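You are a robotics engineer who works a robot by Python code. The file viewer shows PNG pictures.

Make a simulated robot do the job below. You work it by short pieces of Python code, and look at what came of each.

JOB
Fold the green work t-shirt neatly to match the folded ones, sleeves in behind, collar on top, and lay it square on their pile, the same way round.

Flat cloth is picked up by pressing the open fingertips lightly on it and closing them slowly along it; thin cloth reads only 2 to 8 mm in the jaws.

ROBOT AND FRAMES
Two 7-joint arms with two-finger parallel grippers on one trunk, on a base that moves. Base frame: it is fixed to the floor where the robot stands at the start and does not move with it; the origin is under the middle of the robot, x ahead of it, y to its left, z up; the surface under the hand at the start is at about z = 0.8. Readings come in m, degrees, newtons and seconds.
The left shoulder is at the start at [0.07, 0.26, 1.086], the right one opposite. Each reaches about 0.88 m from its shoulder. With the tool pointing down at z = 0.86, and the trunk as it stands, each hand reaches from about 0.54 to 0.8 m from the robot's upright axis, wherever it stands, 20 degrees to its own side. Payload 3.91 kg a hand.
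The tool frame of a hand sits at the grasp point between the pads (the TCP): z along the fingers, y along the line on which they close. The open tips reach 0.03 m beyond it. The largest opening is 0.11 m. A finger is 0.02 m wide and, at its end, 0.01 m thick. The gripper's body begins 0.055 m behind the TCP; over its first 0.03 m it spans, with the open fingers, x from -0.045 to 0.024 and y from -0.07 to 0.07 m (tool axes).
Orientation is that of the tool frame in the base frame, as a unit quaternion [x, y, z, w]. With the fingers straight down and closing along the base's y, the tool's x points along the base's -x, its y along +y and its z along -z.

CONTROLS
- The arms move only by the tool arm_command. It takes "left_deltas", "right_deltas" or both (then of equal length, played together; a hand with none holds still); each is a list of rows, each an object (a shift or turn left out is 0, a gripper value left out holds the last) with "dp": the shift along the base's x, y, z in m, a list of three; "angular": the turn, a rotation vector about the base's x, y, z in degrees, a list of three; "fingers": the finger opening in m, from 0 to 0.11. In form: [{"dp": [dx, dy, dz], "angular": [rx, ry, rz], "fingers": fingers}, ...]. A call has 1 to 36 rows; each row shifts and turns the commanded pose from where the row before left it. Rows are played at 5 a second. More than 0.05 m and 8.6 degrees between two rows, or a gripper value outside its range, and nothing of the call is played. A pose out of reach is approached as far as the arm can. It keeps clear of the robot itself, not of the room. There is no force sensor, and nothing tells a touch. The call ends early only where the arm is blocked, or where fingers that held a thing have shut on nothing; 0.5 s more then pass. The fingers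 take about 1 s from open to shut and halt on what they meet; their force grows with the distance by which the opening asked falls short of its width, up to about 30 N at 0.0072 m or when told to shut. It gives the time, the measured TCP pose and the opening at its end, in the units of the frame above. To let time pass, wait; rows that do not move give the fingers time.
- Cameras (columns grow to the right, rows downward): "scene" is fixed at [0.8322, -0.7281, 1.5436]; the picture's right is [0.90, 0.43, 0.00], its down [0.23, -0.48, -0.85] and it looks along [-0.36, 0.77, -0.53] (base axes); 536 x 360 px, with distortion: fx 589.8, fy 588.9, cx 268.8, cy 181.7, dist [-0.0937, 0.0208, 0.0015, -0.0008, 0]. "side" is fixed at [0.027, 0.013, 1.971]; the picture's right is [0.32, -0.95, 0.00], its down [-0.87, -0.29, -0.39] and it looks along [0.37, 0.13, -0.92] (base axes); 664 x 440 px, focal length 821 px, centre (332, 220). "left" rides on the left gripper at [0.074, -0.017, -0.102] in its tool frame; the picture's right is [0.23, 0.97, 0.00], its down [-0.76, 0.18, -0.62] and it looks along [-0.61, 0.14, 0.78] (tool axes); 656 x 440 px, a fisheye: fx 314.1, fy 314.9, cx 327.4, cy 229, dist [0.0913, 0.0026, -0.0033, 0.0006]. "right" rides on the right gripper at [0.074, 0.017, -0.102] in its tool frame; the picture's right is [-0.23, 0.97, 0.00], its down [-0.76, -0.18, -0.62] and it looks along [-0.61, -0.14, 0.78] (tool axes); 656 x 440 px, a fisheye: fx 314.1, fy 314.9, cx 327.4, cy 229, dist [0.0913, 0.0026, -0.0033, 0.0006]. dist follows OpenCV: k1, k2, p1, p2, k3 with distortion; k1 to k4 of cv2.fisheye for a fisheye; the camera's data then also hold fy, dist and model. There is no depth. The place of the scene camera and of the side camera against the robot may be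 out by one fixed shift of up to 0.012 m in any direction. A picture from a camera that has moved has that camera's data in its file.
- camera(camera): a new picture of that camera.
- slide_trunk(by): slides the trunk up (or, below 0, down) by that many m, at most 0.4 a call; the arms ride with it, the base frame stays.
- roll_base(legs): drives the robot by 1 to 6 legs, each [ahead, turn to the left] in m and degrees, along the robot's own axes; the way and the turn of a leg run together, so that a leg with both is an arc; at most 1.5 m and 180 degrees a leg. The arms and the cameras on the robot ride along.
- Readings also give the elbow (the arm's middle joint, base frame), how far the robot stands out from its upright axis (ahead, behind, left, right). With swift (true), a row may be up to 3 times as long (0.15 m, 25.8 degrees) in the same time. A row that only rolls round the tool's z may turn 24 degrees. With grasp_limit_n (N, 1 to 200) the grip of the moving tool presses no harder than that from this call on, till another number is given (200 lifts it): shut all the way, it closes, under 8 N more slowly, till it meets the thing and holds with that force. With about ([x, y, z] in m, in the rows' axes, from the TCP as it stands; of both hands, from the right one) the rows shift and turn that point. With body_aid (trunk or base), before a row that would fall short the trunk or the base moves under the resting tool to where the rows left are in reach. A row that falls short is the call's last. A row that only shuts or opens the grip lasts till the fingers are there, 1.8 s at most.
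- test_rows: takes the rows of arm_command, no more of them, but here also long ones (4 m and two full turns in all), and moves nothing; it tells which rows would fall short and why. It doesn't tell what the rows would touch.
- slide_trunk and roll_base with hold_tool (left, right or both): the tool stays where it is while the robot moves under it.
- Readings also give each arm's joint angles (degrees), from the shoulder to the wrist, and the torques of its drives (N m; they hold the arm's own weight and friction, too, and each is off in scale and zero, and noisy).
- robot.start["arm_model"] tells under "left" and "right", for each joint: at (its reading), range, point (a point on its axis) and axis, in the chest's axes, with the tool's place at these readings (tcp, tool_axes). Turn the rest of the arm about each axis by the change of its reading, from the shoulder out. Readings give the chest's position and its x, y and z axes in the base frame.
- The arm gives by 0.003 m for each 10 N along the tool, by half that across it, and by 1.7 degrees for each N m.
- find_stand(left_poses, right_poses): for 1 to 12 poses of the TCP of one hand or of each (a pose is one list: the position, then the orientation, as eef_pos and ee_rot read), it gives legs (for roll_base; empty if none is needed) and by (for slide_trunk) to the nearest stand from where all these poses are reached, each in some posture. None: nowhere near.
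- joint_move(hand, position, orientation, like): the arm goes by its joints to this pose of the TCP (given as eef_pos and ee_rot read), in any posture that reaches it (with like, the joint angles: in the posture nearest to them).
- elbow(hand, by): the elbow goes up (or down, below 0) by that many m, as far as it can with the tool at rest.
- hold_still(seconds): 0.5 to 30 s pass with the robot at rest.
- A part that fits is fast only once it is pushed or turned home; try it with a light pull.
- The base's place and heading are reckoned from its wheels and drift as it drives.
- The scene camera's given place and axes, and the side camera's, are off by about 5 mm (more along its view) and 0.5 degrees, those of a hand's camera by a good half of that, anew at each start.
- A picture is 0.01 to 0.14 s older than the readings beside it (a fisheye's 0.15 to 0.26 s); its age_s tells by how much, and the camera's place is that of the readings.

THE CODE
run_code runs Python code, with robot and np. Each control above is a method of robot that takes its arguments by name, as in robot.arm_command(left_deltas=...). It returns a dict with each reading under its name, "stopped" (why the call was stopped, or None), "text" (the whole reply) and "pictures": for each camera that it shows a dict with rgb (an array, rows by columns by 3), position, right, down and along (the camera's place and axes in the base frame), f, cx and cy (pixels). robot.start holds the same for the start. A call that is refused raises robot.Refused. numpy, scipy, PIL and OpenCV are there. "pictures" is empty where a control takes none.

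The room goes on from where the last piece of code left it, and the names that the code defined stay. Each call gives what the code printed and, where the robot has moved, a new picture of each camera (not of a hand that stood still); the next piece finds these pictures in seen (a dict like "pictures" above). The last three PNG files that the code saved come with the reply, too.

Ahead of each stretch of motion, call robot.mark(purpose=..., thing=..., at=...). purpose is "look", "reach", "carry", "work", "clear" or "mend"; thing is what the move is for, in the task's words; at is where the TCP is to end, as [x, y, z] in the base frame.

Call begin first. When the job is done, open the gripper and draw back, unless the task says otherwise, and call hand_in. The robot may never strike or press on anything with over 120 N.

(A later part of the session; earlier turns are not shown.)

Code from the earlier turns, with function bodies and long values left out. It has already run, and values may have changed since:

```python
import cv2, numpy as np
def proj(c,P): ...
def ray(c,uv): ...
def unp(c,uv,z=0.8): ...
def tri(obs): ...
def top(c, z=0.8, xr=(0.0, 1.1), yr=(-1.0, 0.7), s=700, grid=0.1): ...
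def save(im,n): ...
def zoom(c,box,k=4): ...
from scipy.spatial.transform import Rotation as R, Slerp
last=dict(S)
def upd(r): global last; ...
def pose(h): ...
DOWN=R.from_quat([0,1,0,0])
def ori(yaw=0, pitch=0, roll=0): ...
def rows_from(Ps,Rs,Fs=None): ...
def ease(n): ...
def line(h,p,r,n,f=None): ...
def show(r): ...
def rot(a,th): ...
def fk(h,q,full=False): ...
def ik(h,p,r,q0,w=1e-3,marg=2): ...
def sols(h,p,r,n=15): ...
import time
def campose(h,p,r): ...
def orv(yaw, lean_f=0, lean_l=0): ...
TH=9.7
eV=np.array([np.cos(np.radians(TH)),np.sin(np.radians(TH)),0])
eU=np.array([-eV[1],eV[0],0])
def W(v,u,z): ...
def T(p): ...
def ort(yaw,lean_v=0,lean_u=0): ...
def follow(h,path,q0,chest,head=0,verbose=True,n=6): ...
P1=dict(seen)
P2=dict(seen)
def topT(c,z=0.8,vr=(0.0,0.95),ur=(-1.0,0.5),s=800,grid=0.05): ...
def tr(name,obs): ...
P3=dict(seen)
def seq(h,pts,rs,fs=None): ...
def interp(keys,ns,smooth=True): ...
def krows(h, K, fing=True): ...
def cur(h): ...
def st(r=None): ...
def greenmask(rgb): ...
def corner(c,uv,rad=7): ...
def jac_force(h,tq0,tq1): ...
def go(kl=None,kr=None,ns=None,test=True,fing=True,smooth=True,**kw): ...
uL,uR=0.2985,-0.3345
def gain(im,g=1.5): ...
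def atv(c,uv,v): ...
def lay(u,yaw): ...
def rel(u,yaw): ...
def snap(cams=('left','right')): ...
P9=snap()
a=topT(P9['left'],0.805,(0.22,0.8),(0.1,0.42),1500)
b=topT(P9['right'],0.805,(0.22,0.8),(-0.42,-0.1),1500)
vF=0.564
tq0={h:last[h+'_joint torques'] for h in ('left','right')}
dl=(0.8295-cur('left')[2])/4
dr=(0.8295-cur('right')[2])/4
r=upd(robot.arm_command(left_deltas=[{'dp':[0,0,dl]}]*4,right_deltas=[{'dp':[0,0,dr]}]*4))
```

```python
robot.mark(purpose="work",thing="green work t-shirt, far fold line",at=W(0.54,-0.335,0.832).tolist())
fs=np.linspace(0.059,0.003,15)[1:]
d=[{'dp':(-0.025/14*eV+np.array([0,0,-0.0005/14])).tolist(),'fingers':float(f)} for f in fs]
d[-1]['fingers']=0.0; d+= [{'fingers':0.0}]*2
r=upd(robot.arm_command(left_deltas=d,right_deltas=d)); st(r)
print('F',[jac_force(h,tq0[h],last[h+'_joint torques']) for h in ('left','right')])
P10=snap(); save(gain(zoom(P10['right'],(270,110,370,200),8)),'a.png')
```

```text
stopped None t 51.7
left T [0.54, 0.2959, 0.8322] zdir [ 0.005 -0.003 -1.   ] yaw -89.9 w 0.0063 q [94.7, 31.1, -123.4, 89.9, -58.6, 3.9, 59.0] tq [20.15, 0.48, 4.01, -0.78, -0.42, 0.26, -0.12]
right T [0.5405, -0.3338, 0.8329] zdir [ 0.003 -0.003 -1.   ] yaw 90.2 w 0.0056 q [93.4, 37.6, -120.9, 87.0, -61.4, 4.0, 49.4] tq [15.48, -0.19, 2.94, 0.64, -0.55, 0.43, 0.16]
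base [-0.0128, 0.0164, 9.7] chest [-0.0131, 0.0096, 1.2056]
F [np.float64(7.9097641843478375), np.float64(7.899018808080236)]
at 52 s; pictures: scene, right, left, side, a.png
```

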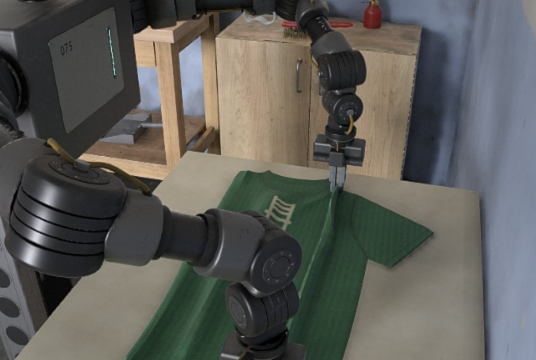

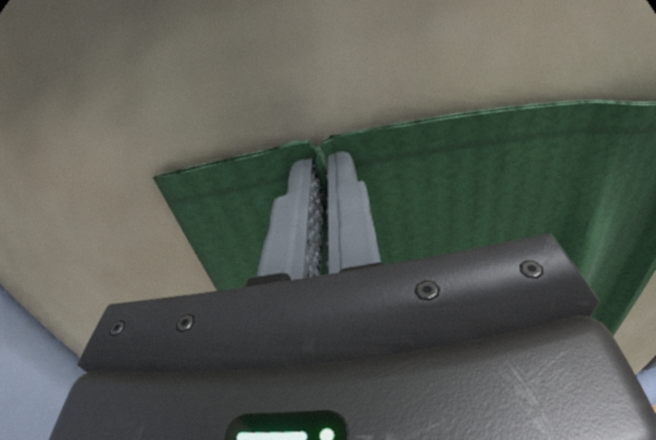

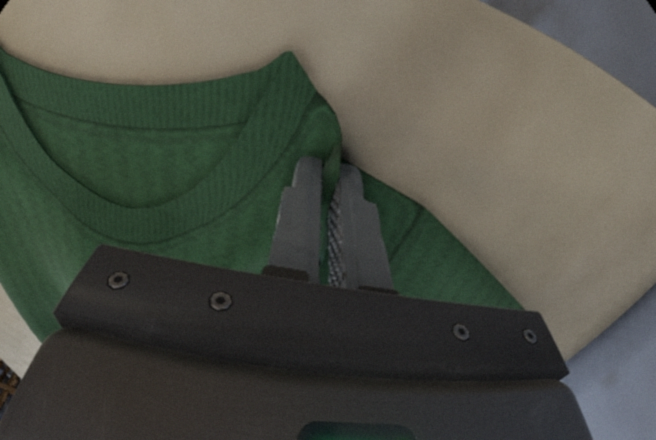

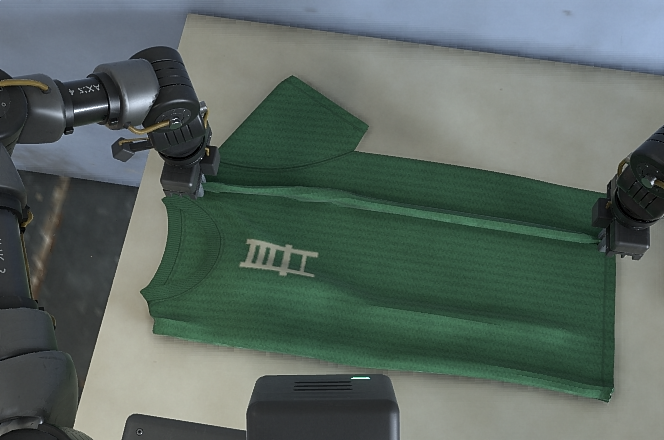

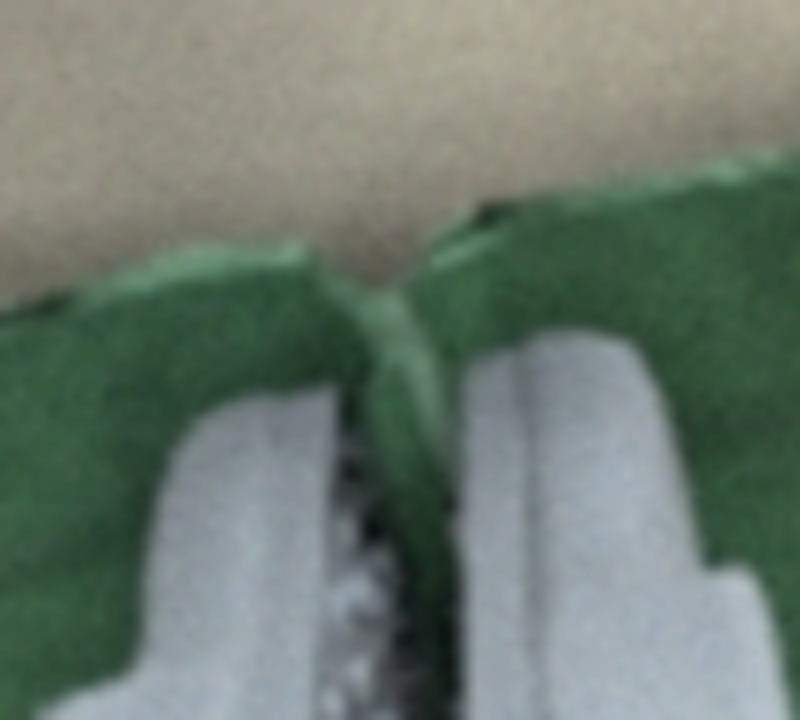

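```python
print(T(unp(P10['right'],[(154,178)],0.803)))
uL,uR=0.2975,-0.3350
def up1(h,u,yaw): return [[*cur(h),yaw,0,0,0],[0.533,u,0.865,yaw,0,0,0],[0.462,u,0.95,yaw,-5,0,0]]
robot.mark(purpose="work",thing="green work t-shirt, fold far side in behind",at=W(0.56,uR,0.84).tolist())
r=go(up1('left',uL,-90),up1('right',uR,-270),[4,8])
P11=snap(); save(gain(zoom(P11['right'],(220,80,440,220),5)),'a.png')
```

```text
[[ 0.626 -0.358  0.803]]
stopped None t 54.6
left T [0.4616, 0.2975, 0.9474] zdir [-0.095 -0.002 -0.995] yaw -90.1 w 0.0045 q [109.0, 38.2, -119.3, 111.8, -70.3, 12.8, 71.0] tq [20.05, -2.48, 5.84, -1.69, -0.19, 0.11, -0.12]
right T [0.4615, -0.3361, 0.9466] zdir [-0.094  0.007 -0.996] yaw 89.7 w 0.0036 q [108.0, 46.3, -117.8, 109.1, -74.7, 11.9, 60.7] tq [15.86, -2.5, 5.12, -0.13, -0.47, 0.01, 0.26]
base [-0.0128, 0.0164, 9.7] chest [-0.0126, 0.0097, 1.2055]
at 55 s; pictures: scene, right, left, side, a.png
```

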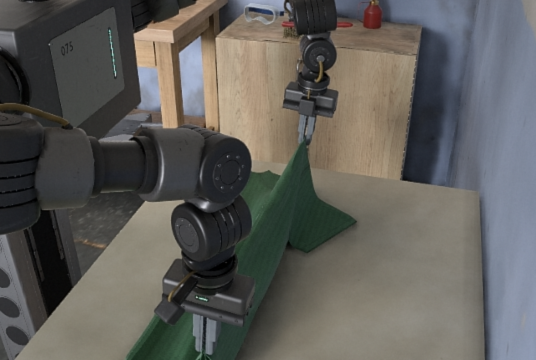

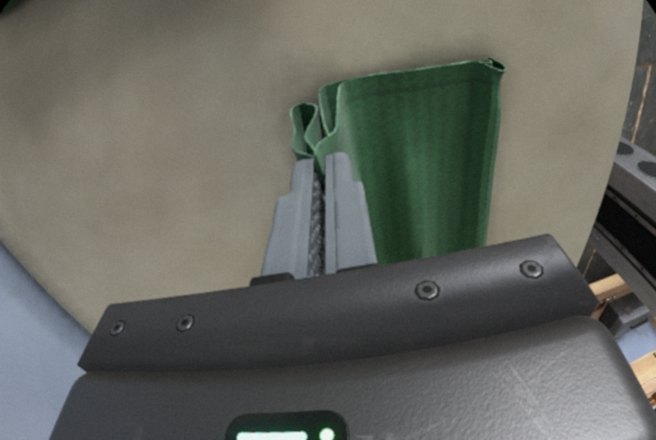

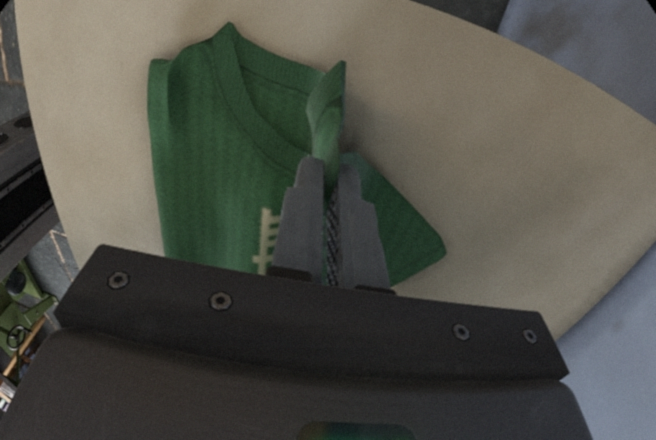

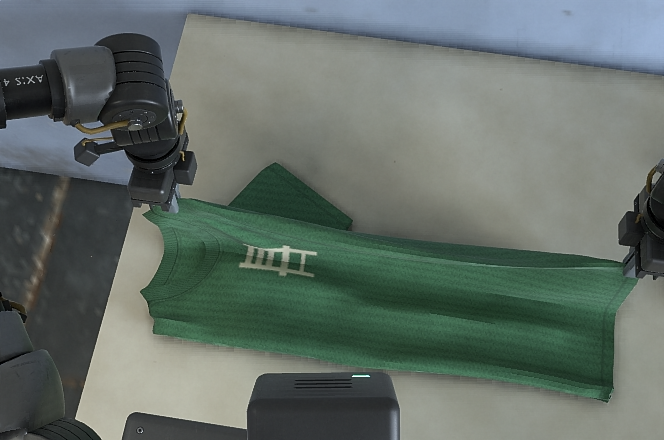

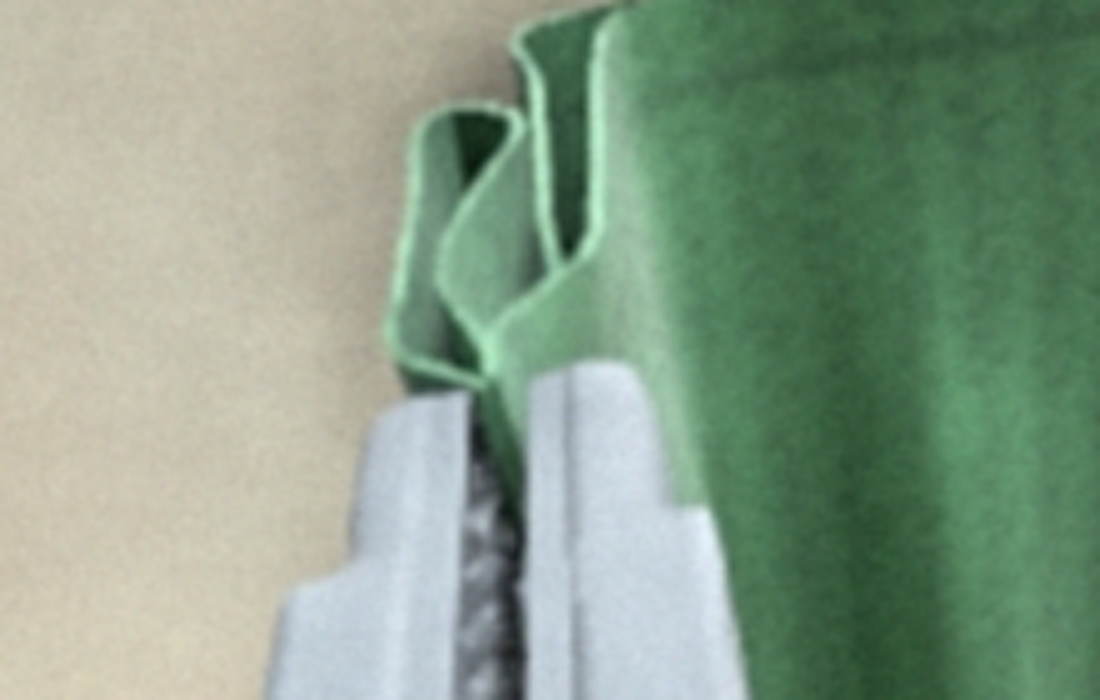

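```python
def up2(h,u,yaw): return [[*cur(h),yaw,-5.4,0,0],[0.41,u,1.02,yaw,-9,0,0],[0.352,u,1.076,yaw,-12,0,0]]
r=go(up2('left',uL,-90),up2('right',uR,-270),[6,7])
P12=snap(('left','right','scene','side')); save(gain(zoom(P12['scene'],(130,100,360,360),4)),'a.png')
save(gain(zoom(P12['left'],(220,20,480,280),4)),'b.png')
```

```text
stopped None t 59.0
left T [0.3517, 0.2972, 1.0759] zdir [-0.21   0.005 -0.978] yaw -90.0 w 0.0043 q [132.0, 42.7, -119.0, 133.1, -71.6, 34.6, 86.1] tq [15.15, -4.58, 4.56, -3.0, -0.26, 0.27, -0.14]
right T [0.3509, -0.3358, 1.0759] zdir [-0.205 -0.004 -0.979] yaw 90.1 w 0.0036 q [136.4, 49.9, -125.7, 130.8, -77.1, 34.0, 73.0] tq [11.38, -6.16, 3.87, -2.01, -0.55, 0.39, 0.13]
base [-0.0128, 0.0164, 9.7] chest [-0.0126, 0.0095, 1.2058]
at 60 s; pictures: scene, right, left, side, a.png, b.png
```

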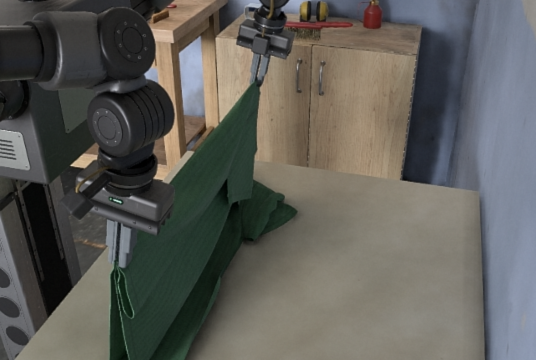

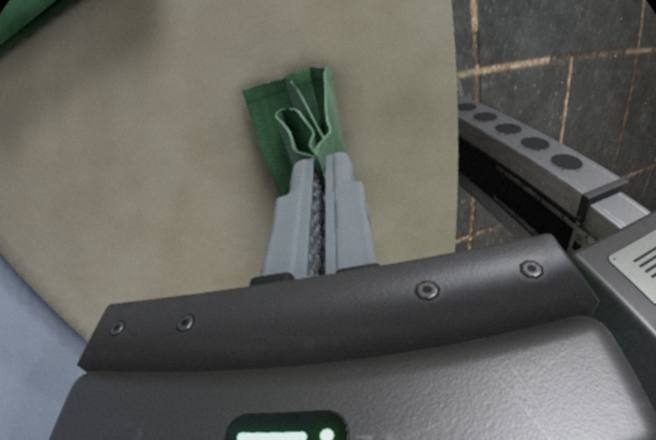

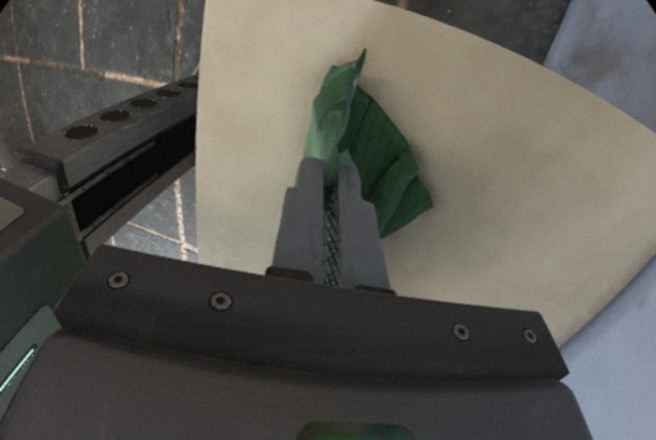

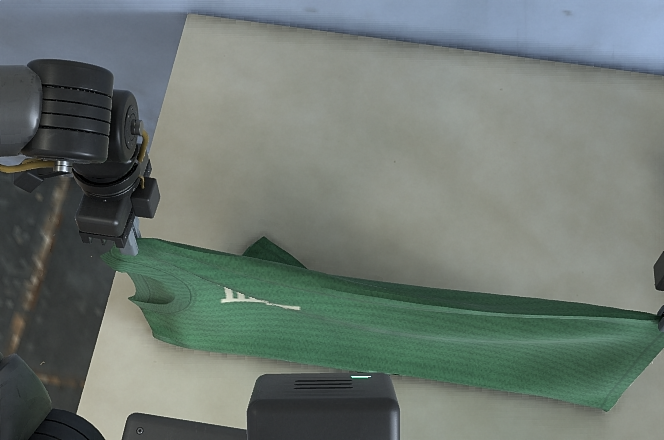

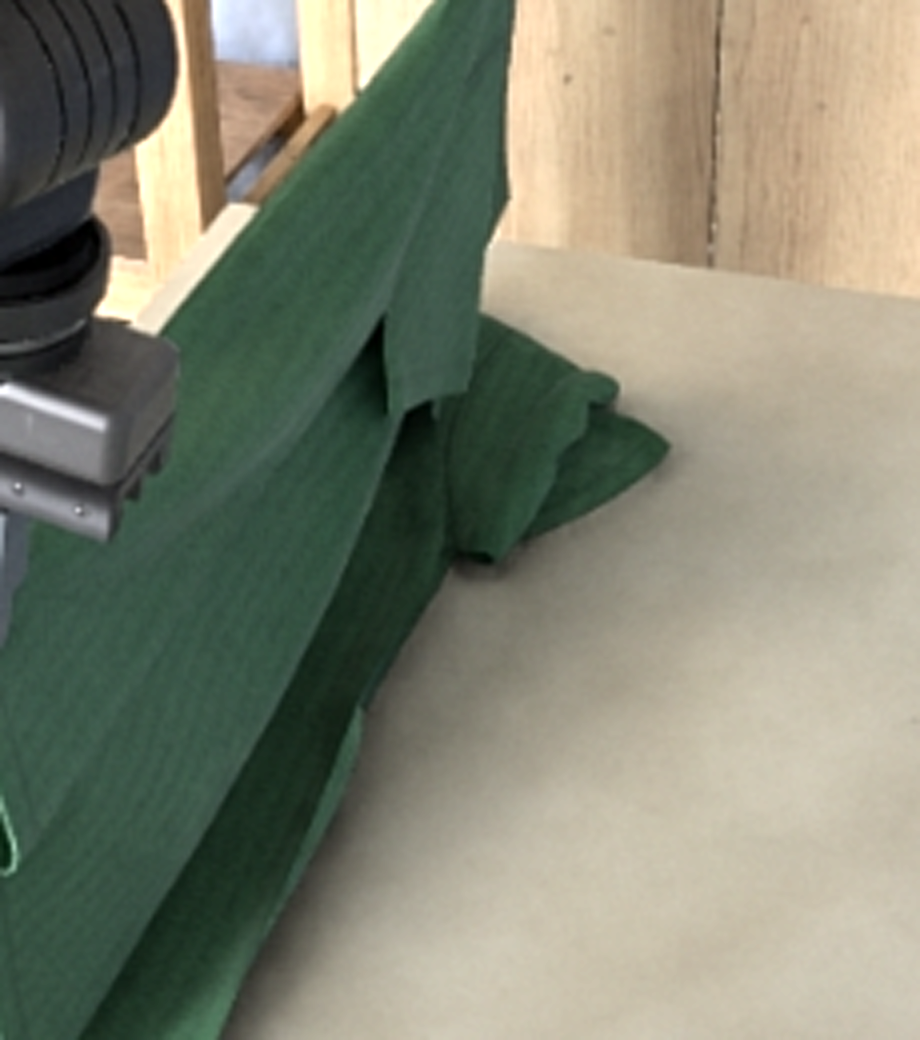

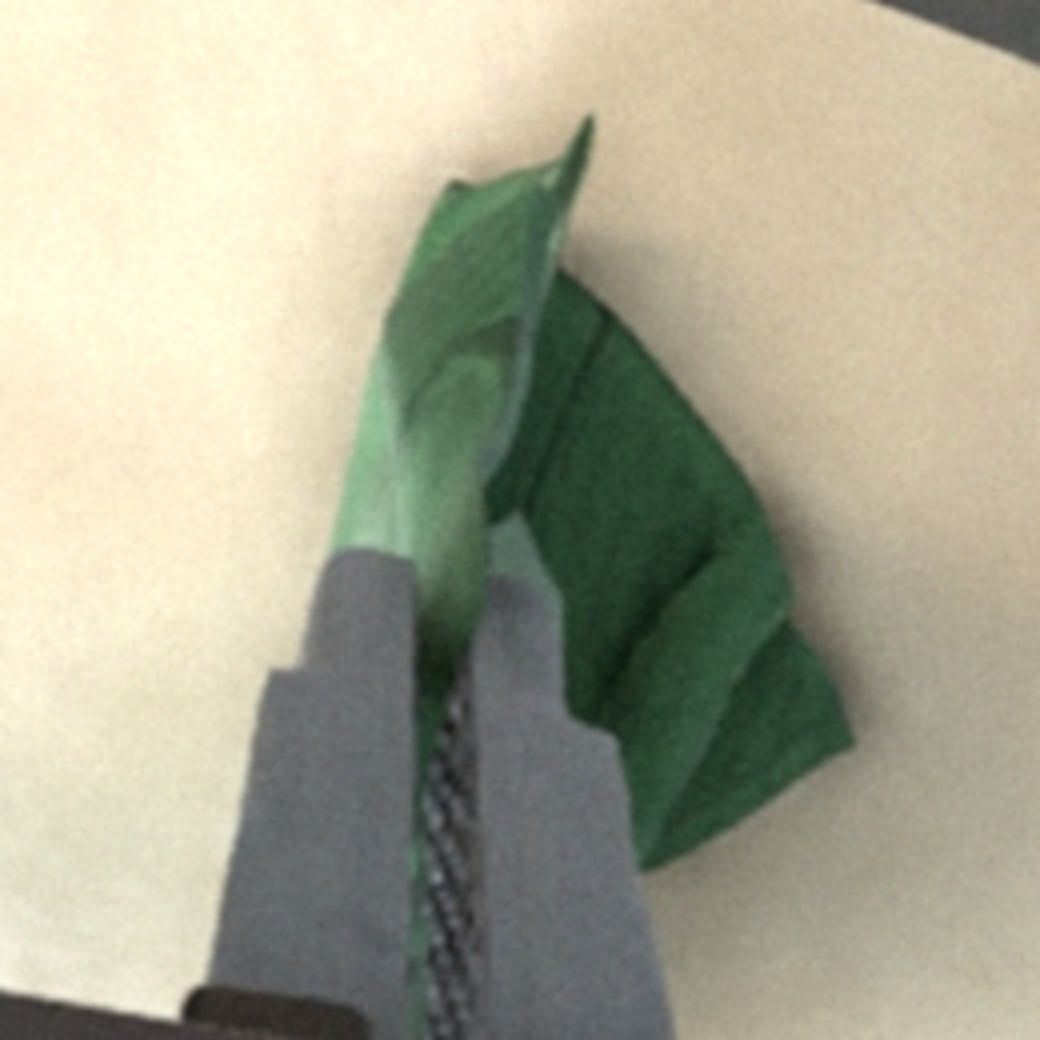

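```python
def atu(c,uv,u):
    d=ray(c,[uv])[0]; o=np.asarray(c['position']); t=(u-o@eU)/(d@eU); return T(o+d*t)
c=P12['scene']
print('tip',atu(c,(246.8,198),0.185),'lower corner',atu(c,(227.5,203.5),0.05),atu(c,(238,200),0.14),'seam',atu(c,(257.3,150),0.29),'armpit',atu(c,(226,179),0.07))
print('hem flap',atu(c,(131,318),-0.35))
print('first tip',T(unp(c,[(297,211.5)],0.803)),T(unp(P12['side'],[(264,236)],0.803)),T(unp(P12['left'],[(433,206)],0.803)))
print('first flap hem corner',T(unp(P12['right'],[(244,91),(329,68)],0.805)))
print('near edge',T(unp(P12['side'],[(155,338),(250,362),(450,385),(607,411)],0.812)))
```

```text
tip [0.355 0.185 0.822] lower corner [0.359 0.05  0.895] [0.35  0.14  0.844] seam [0.349 0.29  0.887] armpit [0.351 0.07  0.939]
hem flap [ 0.361 -0.35   0.965]
first tip [[0.469 0.19  0.803]] [[0.48  0.185 0.803]] [[0.473 0.178 0.803]]
first flap hem corner [[ 0.391 -0.349  0.805]
 [ 0.29  -0.346  0.805]]
near edge [[ 0.295  0.309  0.812]
 [ 0.282  0.167  0.812]
 [ 0.294 -0.119  0.812]
 [ 0.292 -0.339  0.812]]
at 60 s; pictures: none, as the robot has not moved
```

```python
def tcp_from_tip(v,h,lean): 
    a=np.radians(lean); return v-0.03*np.sin(a), 0.8025+h+0.03*np.cos(a)
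def lay2(hh,u,yaw):
    K=[[*cur(hh),yaw,-12,0,0]]
    for v,h,l in [(0.328,0.240,-16),(0.352,0.203,-15),(0.42,0.135,-15),(0.48,0.075,-19),(0.522,0.034,-24),(0.546,0.013,-26)]:
        vv,z=tcp_from_tip(v,h,l); K.append([vv,u,z,yaw,l,0,0])
    return K
r=go(lay2('left',uL,-90),lay2('right',uR,-270),[3,4,6,5,4,4])
if r:
    P13=snap(('left','right','scene','side')); save(gain(topT(P13['side'],0.81,(0.2,0.7),(-0.45,0.45),1300),1.3),'a.png')
```

```text
stopped None t 66.9
left T [0.5592, 0.2978, 0.8429] zdir [-0.433 -0.003 -0.901] yaw -90.0 w 0.0043 q [91.8, 8.6, -145.0, 48.6, -69.1, 53.0, 36.4] tq [27.75, 0.5, 1.41, -3.7, -0.61, 0.08, -0.02]
right T [0.5591, -0.333, 0.8424] zdir [-0.438  0.006 -0.899] yaw 89.9 w 0.0036 q [86.3, 8.8, -147.1, 32.1, -81.7, 56.4, 15.7] tq [22.51, 0.86, -0.05, -3.16, -0.75, 0.06, 0.22]
base [-0.0128, 0.0164, 9.7] chest [-0.0127, 0.0095, 1.2057]
at 68 s; pictures: scene, right, left, side, a.png
```

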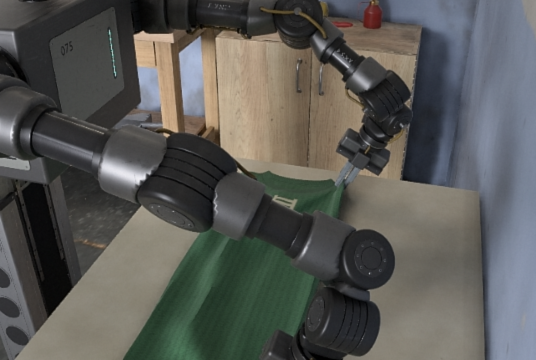

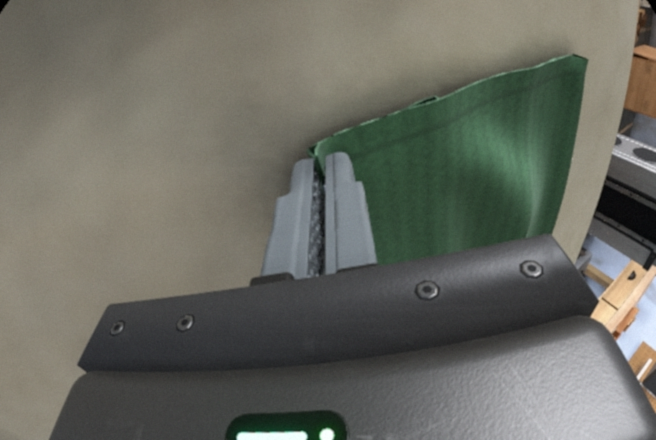

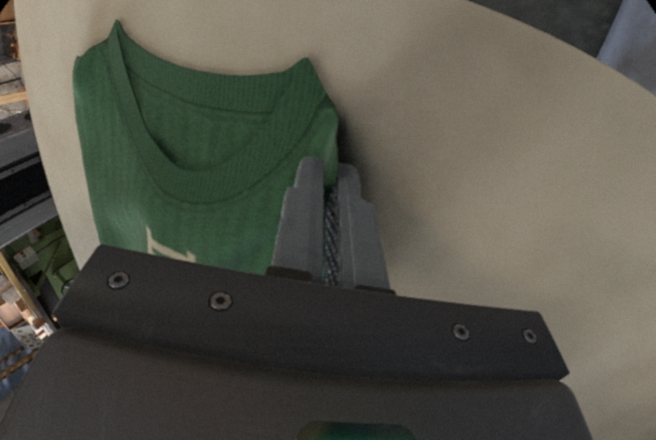

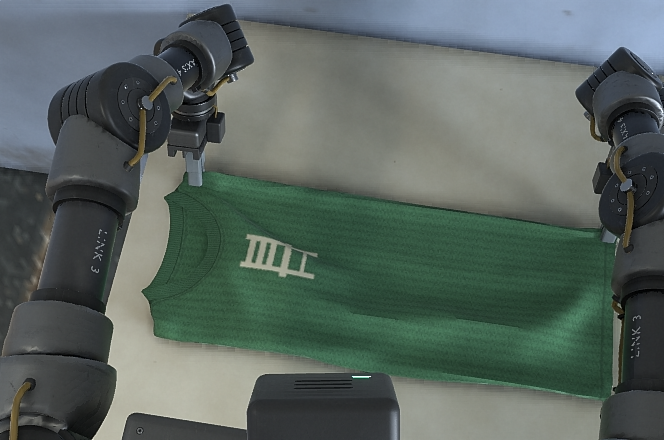

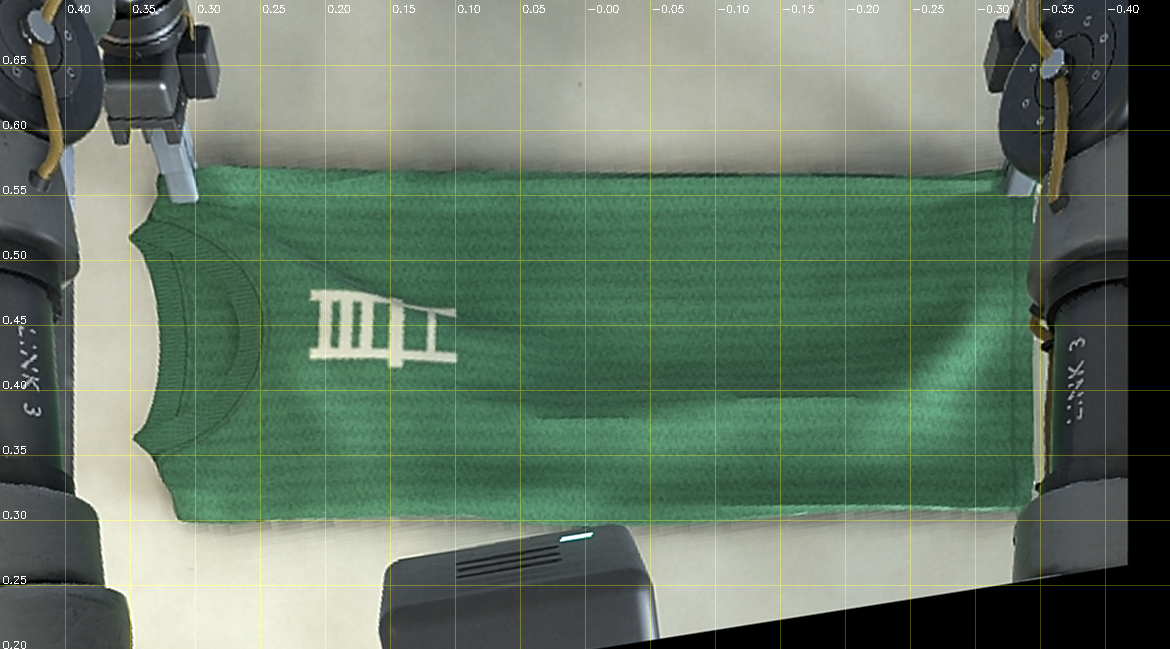

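```python
def rel2(hh,u,yaw):
    K=[[*cur(hh),yaw,-26,0,0.005]]
    for v,h,l,f in [(0.548,0.016,-25,0.022),(0.551,0.018,-24,0.028),(0.572,0.046,-17,0.03),(0.572,0.11,-5,0.045),(0.54,0.19,0,0.06)]:
        vv,z=tcp_from_tip(v,h,l); K.append([vv,u,z,yaw,l,0,f])
    return K
robot.mark(purpose="clear",thing="green work t-shirt, far fold",at=W(0.54,uR,1.02).tolist())
r=go(rel2('left',uL,-90),rel2('right',uR,-270),[3,2,4,3,4])
if r:
    P14=snap(('left','right','scene','side')); save(gain(topT(P14['side'],0.81,(0.2,0.7),(-0.45,0.45),1300),1.3),'a.png')
    save(gain(zoom(P14['scene'],(110,150,380,360),4)),'b.png')
```

```text
stopped None t 73.1
left T [0.5399, 0.2979, 1.0228] zdir [-0.005  0.006 -1.   ] yaw -90.0 w 0.0603 q [117.5, 32.3, -121.8, 97.1, -71.5, 20.9, 61.8] tq [22.82, -1.91, 5.77, -2.42, -0.05, 0.01, -0.08]
right T [0.54, -0.3356, 1.0226] zdir [-0.003 -0.003 -1.   ] yaw 90.2 w 0.0596 q [118.4, 38.2, -124.1, 94.6, -72.9, 20.8, 52.6] tq [17.91, -2.84, 5.28, -1.11, -0.24, 0.03, 0.24]
base [-0.0128, 0.0164, 9.7] chest [-0.0121, 0.0097, 1.2053]
at 73 s; pictures: scene, right, left, side, a.png, b.png
```

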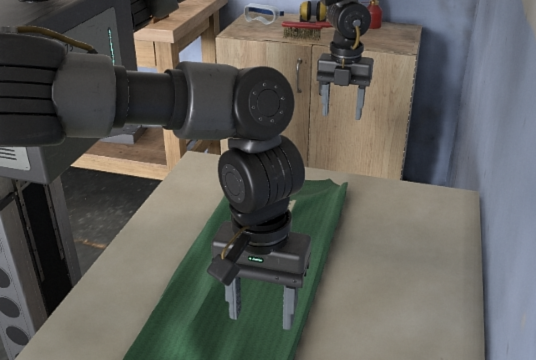

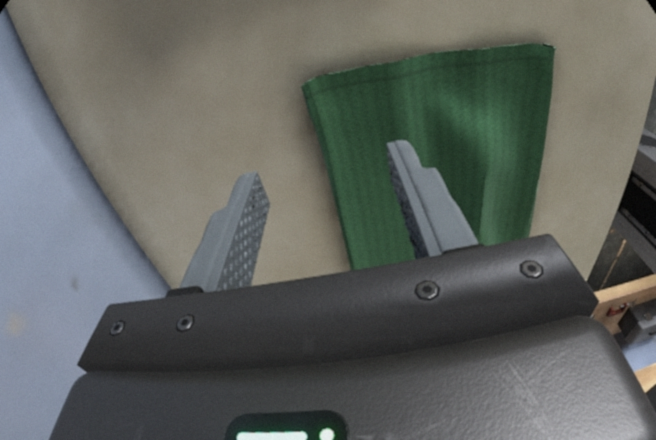

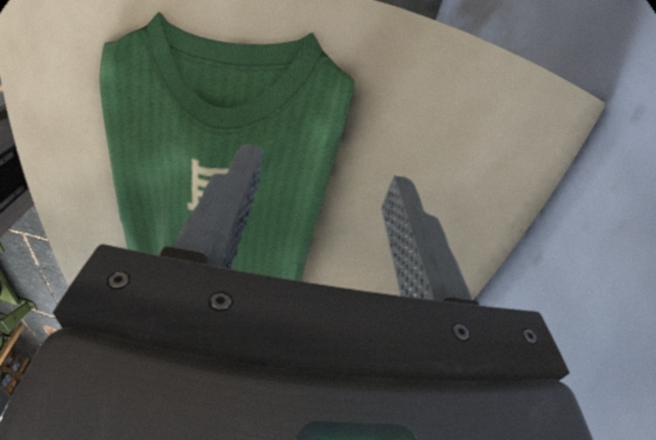

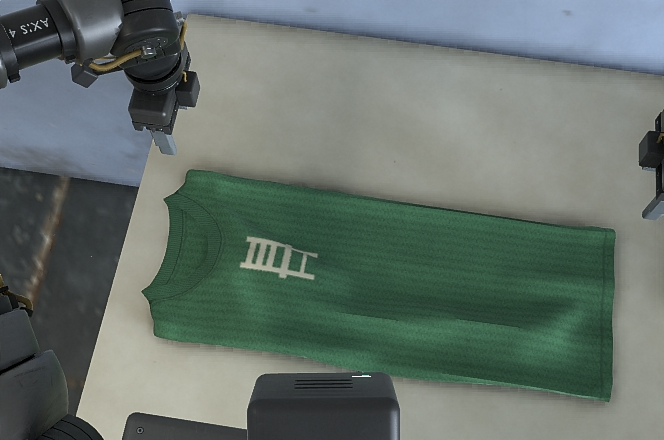

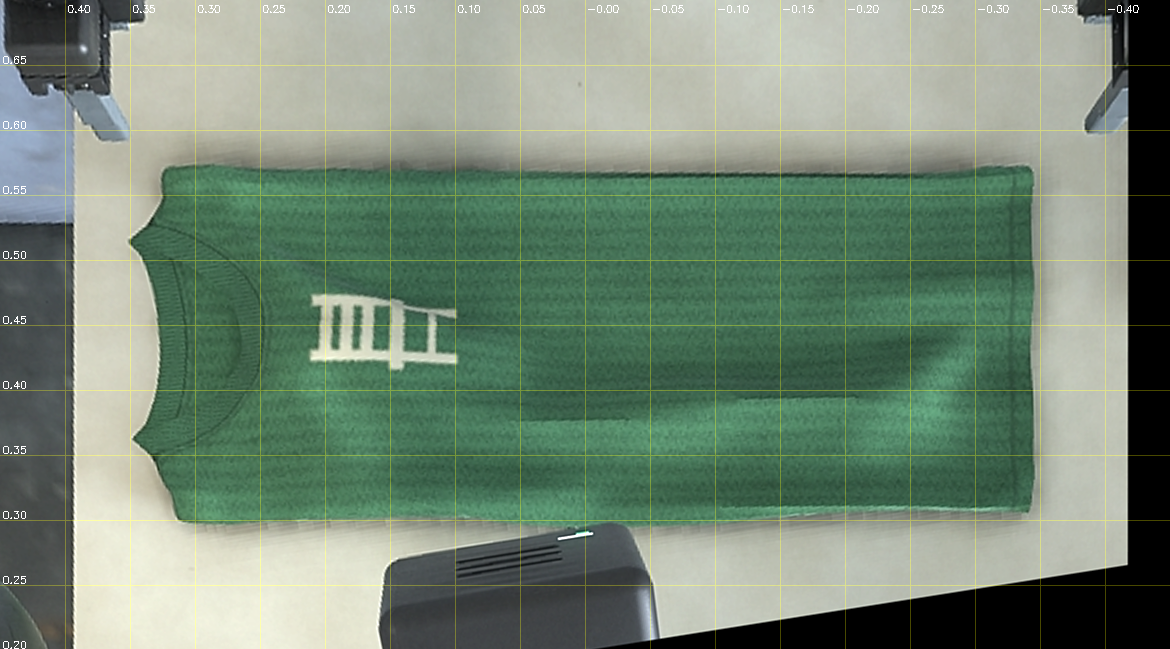

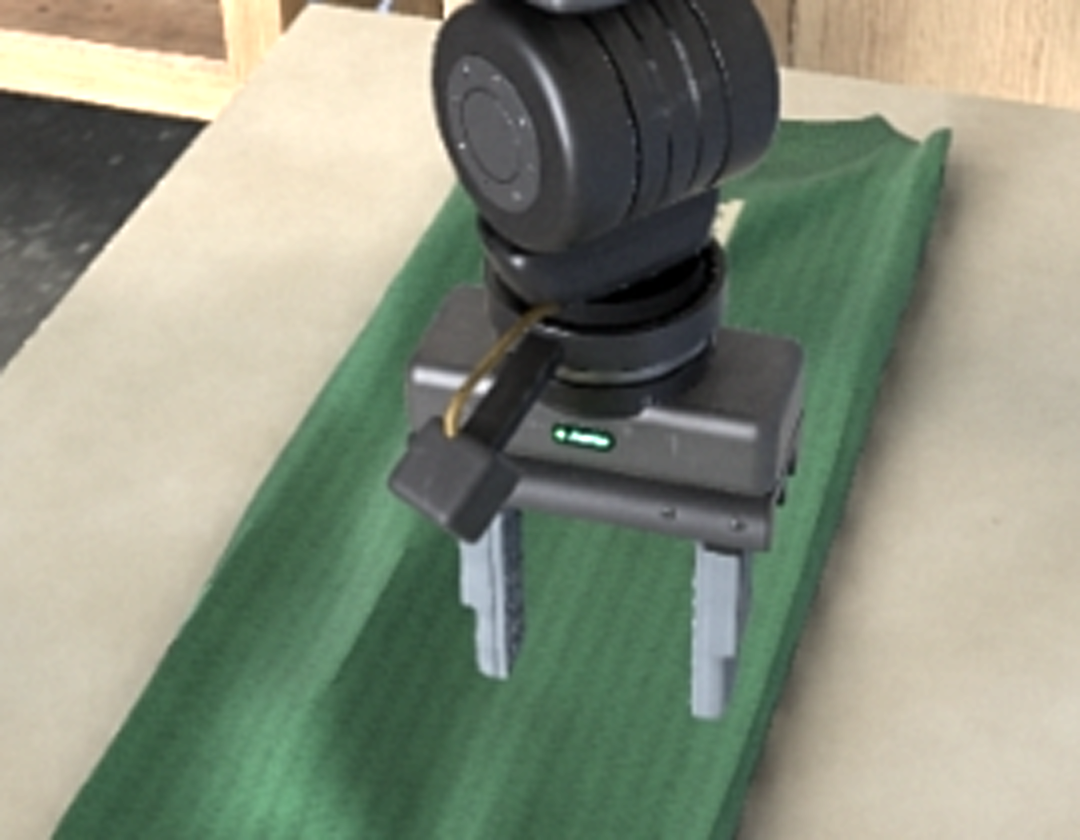

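```python
a=topT(P2['right'],0.832,(0.35,0.78),(-0.92,-0.45),1400); b=topT(P3['right'],0.832,(0.35,0.78),(-0.92,-0.45),1400)
save(gain(np.hstack([a,b])),'a.png')
ims=[gain(topT(P[h],0.0,(-1.3,0.9),(-1.8,1.0),220,0.2),1.4) for P,h in ((P2,'right'),(P3,'right'),(P12,'right'),(P12,'left'))]
save(np.vstack([np.hstack(ims[:2]),np.hstack(ims[2:])]),'b.png')
save(gain(topT(P1['right'],0.0,(-1.3,0.9),(-1.8,1.0),300,0.2),1.4),'c.png')
```

```text
at 73 s; pictures: a.png, b.png, c.png
```

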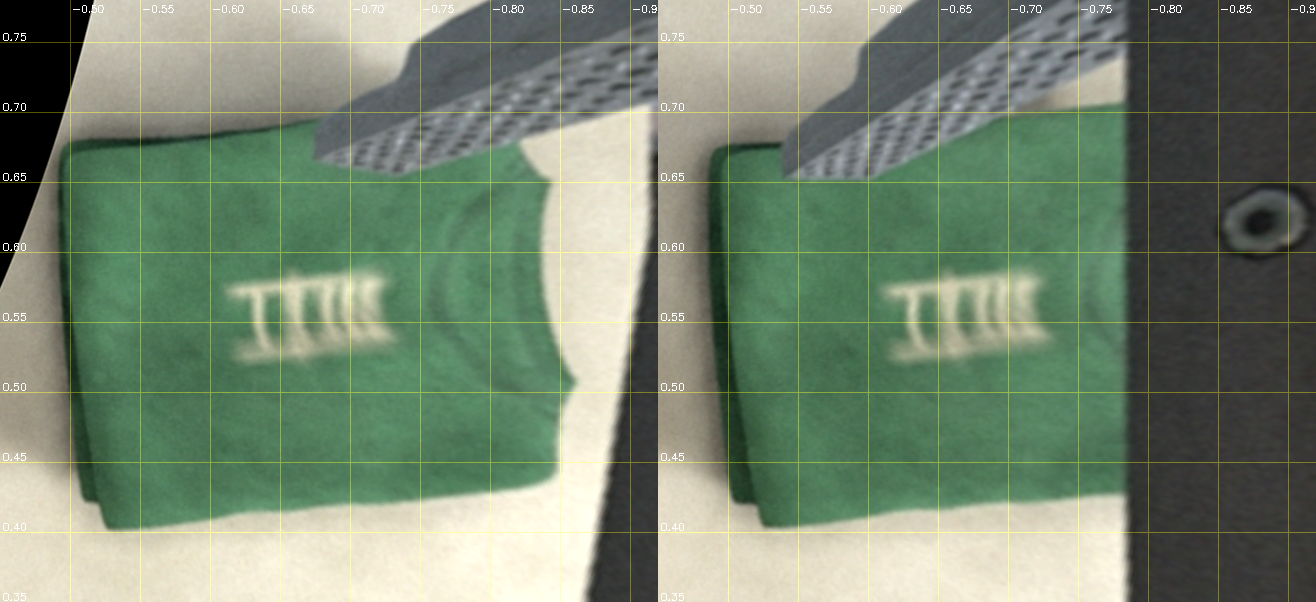

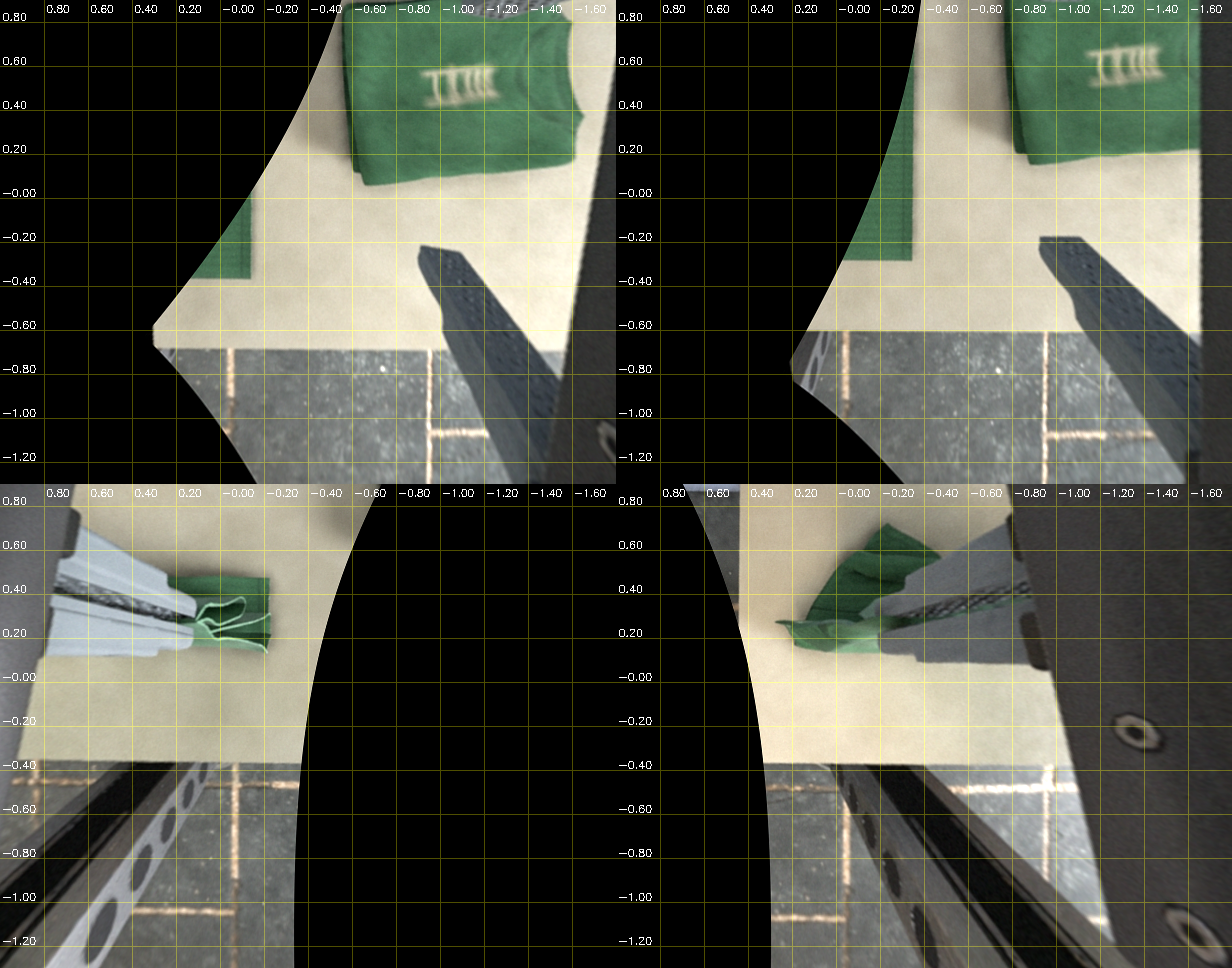

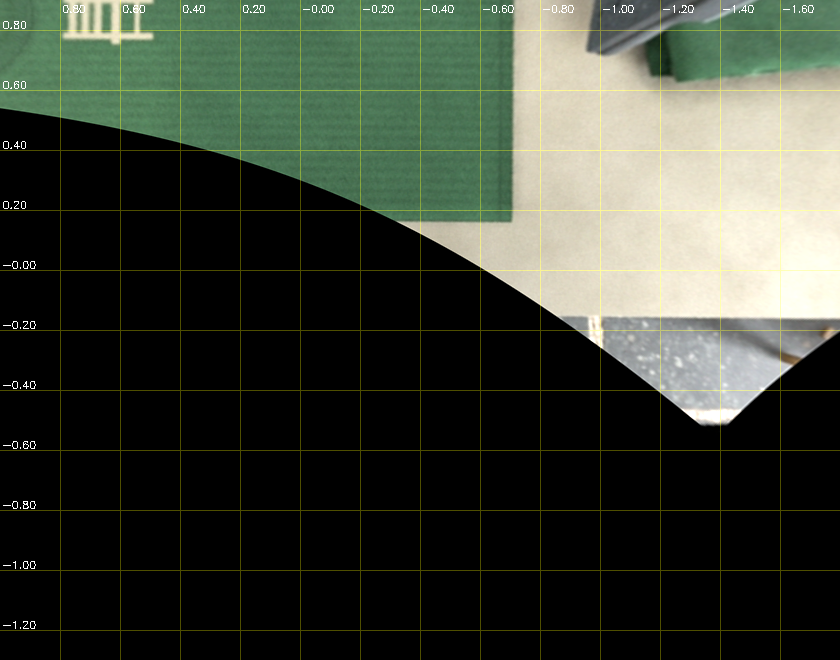

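```python
PA=6.4
dP=np.array([np.sin(np.radians(PA)),-np.cos(np.radians(PA))]); nP=np.array([np.cos(np.radians(PA)),np.sin(np.radians(PA))])
F0=np.array([0.537,-0.512]); ZP=0.833
def pair(c,ang,z,lean,half,yoff):
    """tip-centre c (v,u), ang = direction (deg from +v) in which the collar points / fingers lean; returns poses L,R"""
    a=np.radians(ang); d=np.array([np.cos(a),np.sin(a)]); n=np.array([np.sin(a),-np.cos(a)])  # n: L -> R
    out={}
    for h,s in (('left',-1),('right',1)):
        tip=W(*(np.array(c)+s*half*n),z)
        Rr=R.from_euler('z',TH+ang,degrees=True)*R.from_euler('y',-lean,degrees=True)*R.from_euler('z',-90+yoff[h],degrees=True)*DOWN
        out[h]=(tip-Rr.apply([0,0,0.03]),Rr)
    return out
def relp(pp,b,head,sz):
    Rb=R.from_euler('z',TH+head,degrees=True).inv(); return {h:(Rb.apply(pp[h][0]-W(b[0],b[1],sz)),Rb*pp[h][1]) for h in pp}
ANG=-90+PA
def plan(b,h1,h2,sz1,sz2,yoff,leanH=35,verbose=False,half=0.1):
    c0=(0.425,-0.015)
    keys=[relp(pair(c0,90,0.9,0,half,yoff),b,h1,sz1),relp(pair(c0,90,0.805,0,half,yoff),b,h1,sz1),relp(pair(c0,90,1.0,0,half,yoff),b,h1,sz1),relp(pair(c0,90,1.19,0,half,yoff),b,h1,sz2)]
    cH=F0+0.37*dP
    Rb=lambda hd: R.from_euler('z',hd,degrees=True)
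    r0=Rb(h1).inv().apply([c0[0]-b[0],c0[1]-b[1],0])[:2]; r1=Rb(h2).inv().apply([cH[0]-b[0],cH[1]-b[1],0])[:2]
    for t in (0.25,0.5,0.75,1):
        keys.append(relp(pair(r0+(r1-r0)*t,(90-h1)+((ANG-h2)-(90-h1))*t,1.19,leanH*t,half,yoff),(0,0),0,sz2))
    for s,z in ((0.25,1.08),(0.12,0.95),(0.03,0.85),(-0.03,0.9)):
        keys.append(relp(pair(F0+s*dP,ANG,z,leanH+(40-leanH)*(1-s/0.37),half,yoff),b,h2,sz2))
    res={}
    for h in ('left','right'):
        best=None
        for j7 in (-120,0,120):
            q,e=ik(h,*keys[0][h],[100,30,-125,90,-60,10,j7],w=1e-3,marg=3)
            if e>2e-3 or q[2]>-60: continue
            es=[];qs=[]
            for k in keys:
                q,e=ik(h,*k[h],q,w=1e-3,marg=3); es.append(e); qs.append(q)
            if best is None or sum(es)<sum(best[0]): best=(es,qs)
            break
        res[h]=best
        if verbose and best:
            for e,q in zip(*best): print(h,q.round(0),round(e,4),fk(h,q,True)[2][3])
    return res
t0=time.time()
for yo in ({'left':180,'right':180},{'left':0,'right':180}):
  for b,h1,h2 in (((-0.02,-0.5),45,-30),((-0.02,-0.45),40,-35),((0.0,-0.55),50,-25),((-0.05,-0.5),45,-25)):
    res=plan(b,h1,h2,1.2,1.3,yo)
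    print(yo,b,h1,h2)
    for h in res: print('   ',h,None if res[h] is None else np.round(res[h][0],3))
print(time.time()-t0)
```

```text
{'left': 180, 'right': 180} (-0.02, -0.5) 45 -30
    left [0.    0.    0.    0.    0.    0.    0.    0.    0.    0.021 0.08  0.104]
    right None
{'left': 180, 'right': 180} (-0.02, -0.45) 40 -35
    left [0.    0.    0.    0.    0.    0.    0.    0.    0.    0.008 0.066 0.089]
    right None
{'left': 180, 'right': 180} (0.0, -0.55) 50 -25
    left [0.    0.    0.    0.    0.    0.    0.    0.    0.    0.034 0.096 0.118]
    right None
{'left': 180, 'right': 180} (-0.05, -0.5) 45 -25
    left [0.    0.    0.    0.    0.    0.    0.    0.016 0.    0.013 0.064 0.092]
    right None
{'left': 0, 'right': 180} (-0.02, -0.5) 45 -30
    left [0. 0. 0. 0. 0. 0. 0. 0. 0. 0. 0. 0.]
    right None
{'left': 0, 'right': 180} (-0.02, -0.45) 40 -35
    left [0. 0. 0. 0. 0. 0. 0. 0. 0. 0. 0. 0.]
    right None
{'left': 0, 'right': 180} (0.0, -0.55) 50 -25
    left [0. 0. 0. 0. 0. 0. 0. 0. 0. 0. 0. 0.]
    right None
{'left': 0, 'right': 180} (-0.05, -0.5) 45 -25
    left [0.    0.    0.    0.    0.    0.    0.    0.016 0.    0.    0.    0.   ]
    right None
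1.4252893924713135
at 73 s; pictures: none, as the robot has not moved
```

```python
for yo in ({'left':0,'right':180},{'left':0,'right':0}):
  for b,h1,h2 in (((-0.02,-0.5),60,-30),((-0.02,-0.45),55,-35),((-0.02,-0.45),55,-25),((-0.05,-0.45),55,-35),((-0.05,-0.45),55,-45),((-0.08,-0.45),55,-40),((-0.05,-0.4),50,-40)):
    res=plan(b,h1,h2,1.2,1.3,yo)
    print(yo,b,h1,h2)
    for h in res: print('   ',h,None if res[h] is None else np.round(res[h][0],3))
res=plan((-0.03,-0.45),55,-35,1.2,1.3,{'left':0,'right':180},verbose=True)
```

```text
{'left': 0, 'right': 180} (-0.02, -0.5) 60 -30
    left [0.    0.006 0.    0.007 0.    0.    0.    0.    0.    0.    0.    0.   ]
    right [0.    0.    0.    0.011 0.    0.    0.    0.    0.041 0.125 0.083 0.132]
{'left': 0, 'right': 180} (-0.02, -0.45) 55 -35
    left [0. 0. 0. 0. 0. 0. 0. 0. 0. 0. 0. 0.]
    right [0.    0.    0.    0.    0.    0.    0.    0.    0.038 0.116 0.07  0.115]
{'left': 0, 'right': 180} (-0.02, -0.45) 55 -25
    left [0.    0.    0.    0.    0.    0.    0.    0.026 0.    0.    0.    0.   ]
    right [0.    0.    0.    0.    0.    0.    0.    0.    0.    0.073 0.131 0.172]
{'left': 0, 'right': 180} (-0.05, -0.45) 55 -35
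    left [0.    0.    0.    0.    0.    0.    0.    0.006 0.    0.    0.    0.   ]
    right [0.    0.    0.    0.007 0.    0.    0.    0.016 0.051 0.123 0.087 0.126]
{'left': 0, 'right': 180} (-0.05, -0.45) 55 -45
    left [0. 0. 0. 0. 0. 0. 0. 0. 0. 0. 0. 0.]
    right [0.    0.    0.    0.007 0.    0.    0.    0.064 0.098 0.164 0.131 0.167]
{'left': 0, 'right': 180} (-0.08, -0.45) 55 -40
    left None
    right [0.    0.001 0.002 0.019 0.    0.    0.    0.06  0.089 0.153 0.128 0.163]
{'left': 0, 'right': 180} (-0.05, -0.4) 50 -40
    left [0.    0.    0.    0.    0.    0.    0.    0.016 0.    0.    0.    0.   ]
    right [0.    0.    0.    0.    0.    0.    0.    0.031 0.053 0.116 0.081 0.114]
{'left': 0, 'right': 0} (-0.02, -0.5) 60 -30
    left [0.    0.006 0.    0.007 0.    0.    0.    0.    0.    0.    0.    0.   ]
    right [0.    0.    0.    0.015 0.    0.    0.    0.    0.041 0.125 0.083 0.132]
{'left': 0, 'right': 0} (-0.02, -0.45) 55 -35
    left [0. 0. 0. 0. 0. 0. 0. 0. 0. 0. 0. 0.]
    right [0.    0.    0.    0.001 0.    0.    0.    0.    0.038 0.116 0.07  0.116]
{'left': 0, 'right': 0} (-0.02, -0.45) 55 -25
    left [0.    0.    0.    0.    0.    0.    0.    0.026 0.    0.    0.    0.   ]
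    right [0.    0.    0.    0.001 0.    0.    0.    0.    0.    0.073 0.131 0.172]
{'left': 0, 'right': 0} (-0.05, -0.45) 55 -35
    left [0.    0.    0.    0.    0.    0.    0.    0.006 0.    0.    0.    0.   ]
    right [0.    0.    0.    0.014 0.    0.    0.    0.016 0.051 0.123 0.087 0.126]
{'left': 0, 'right': 0} (-0.05, -0.45) 55 -45
    left [0. 0. 0. 0. 0. 0. 0. 0. 0. 0. 0. 0.]
    right [0.    0.    0.    0.014 0.    0.    0.    0.064 0.098 0.164 0.131 0.167]
{'left': 0, 'right': 0} (-0.08, -0.45) 55 -40
    left None
    right [0.001 0.004 0.01  0.027 0.    0.    0.    0.06  0.089 0.153 0.128 0.163]
{'left': 0, 'right': 0} (-0.05, -0.4) 50 -40
    left [0.    0.    0.    0.    0.    0.    0.    0.016 0.    0.    0.    0.   ]
    right [0.    0.    0.    0.002 0.    0.    0.    0.031 0.053 0.116 0.081 0.114]
left [  95.  -11. -102.   59.  -81.   11.  106.] 0.0 [0.434 0.158 0.026]
left [  86.  -13. -108.   53.  -73.    7.  103.] 0.0 [ 0.43   0.146 -0.036]
left [ 109.  -12. -106.   62.  -81.   26.  108.] 0.0 [0.418 0.154 0.109]
left [ 121.  -15. -114.   57.  -81.   42.  104.] 0.0 [0.384 0.136 0.174]
left [ 122.  -13. -124.   57.  -72.   40.   82.] 0.0 [0.387 0.152 0.179]
left [ 121.   -7. -129.   58.  -59.   34.   63.] 0.0 [0.398 0.189 0.177]
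left [ 118.   -2. -134.   52.  -43.   34.   43.] 0.0 [0.414 0.224 0.157]
left [ 108.   -3. -142.   29.  -21.   52.   28.] 0.0 [0.437 0.223 0.091]
left [ 112.   20. -142.   75.  -12.   20.   25.] 0.0 [0.415 0.369 0.116]
left [ 102.   37. -144.   90.   -5.    6.    9.] 0.0 [0.381 0.474 0.043]
left [  89.   46. -144.   88.    4.    5.   -4.] 0.0 [ 0.344  0.521 -0.031]
left [  97.   59. -144.   98.   -2.    6.  -11.] 0.0 [0.283 0.574 0.001]
right [  94.    7. -110.   40.  -81.   17.   -1.] 0.0 [ 0.449 -0.279  0.019]
right [  85.    4. -114.   32.  -72.   18.   -3.] 0.0 [ 0.447 -0.258 -0.044]
right [ 107.    5. -123.   44.  -81.   34.    1.] 0.0 [ 0.437 -0.269  0.097]
right [ 117.   -2. -144.   39.  -78.   58.   -1.] 0.0 [ 0.418 -0.229  0.149]
right [ 120.   11. -122.   61.  -73.   33.   36.] 0.0 [ 0.405 -0.304  0.173]
right [ 120.   12. -115.   74.  -74.   17.   68.] 0.0 [ 0.402 -0.311  0.176]
right [ 120.    2. -114.   73.  -80.    9.   95.] 0.0 [ 0.406 -0.247  0.176]
right [ 120.  -20. -133.   54.  -81.   22.  112.] 0.0029 [ 0.381 -0.109  0.157]
right [ 113.  -20. -121.   75.  -81.    6.  137.] 0.0421 [ 0.395 -0.106  0.12 ]
right [  94.  -20. -114.   79.  -81.  -13.  146.] 0.1185 [ 0.416 -0.104  0.01 ]
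right [  38.  -20.  -83.   70.    5. -112.   28.] 0.0757 [ 0.283 -0.102 -0.271]
right [  37.  -20.  -85.   77.    5. -112.   30.] 0.1187 [ 0.281 -0.102 -0.272]
at 73 s; pictures: none, as the robot has not moved
```

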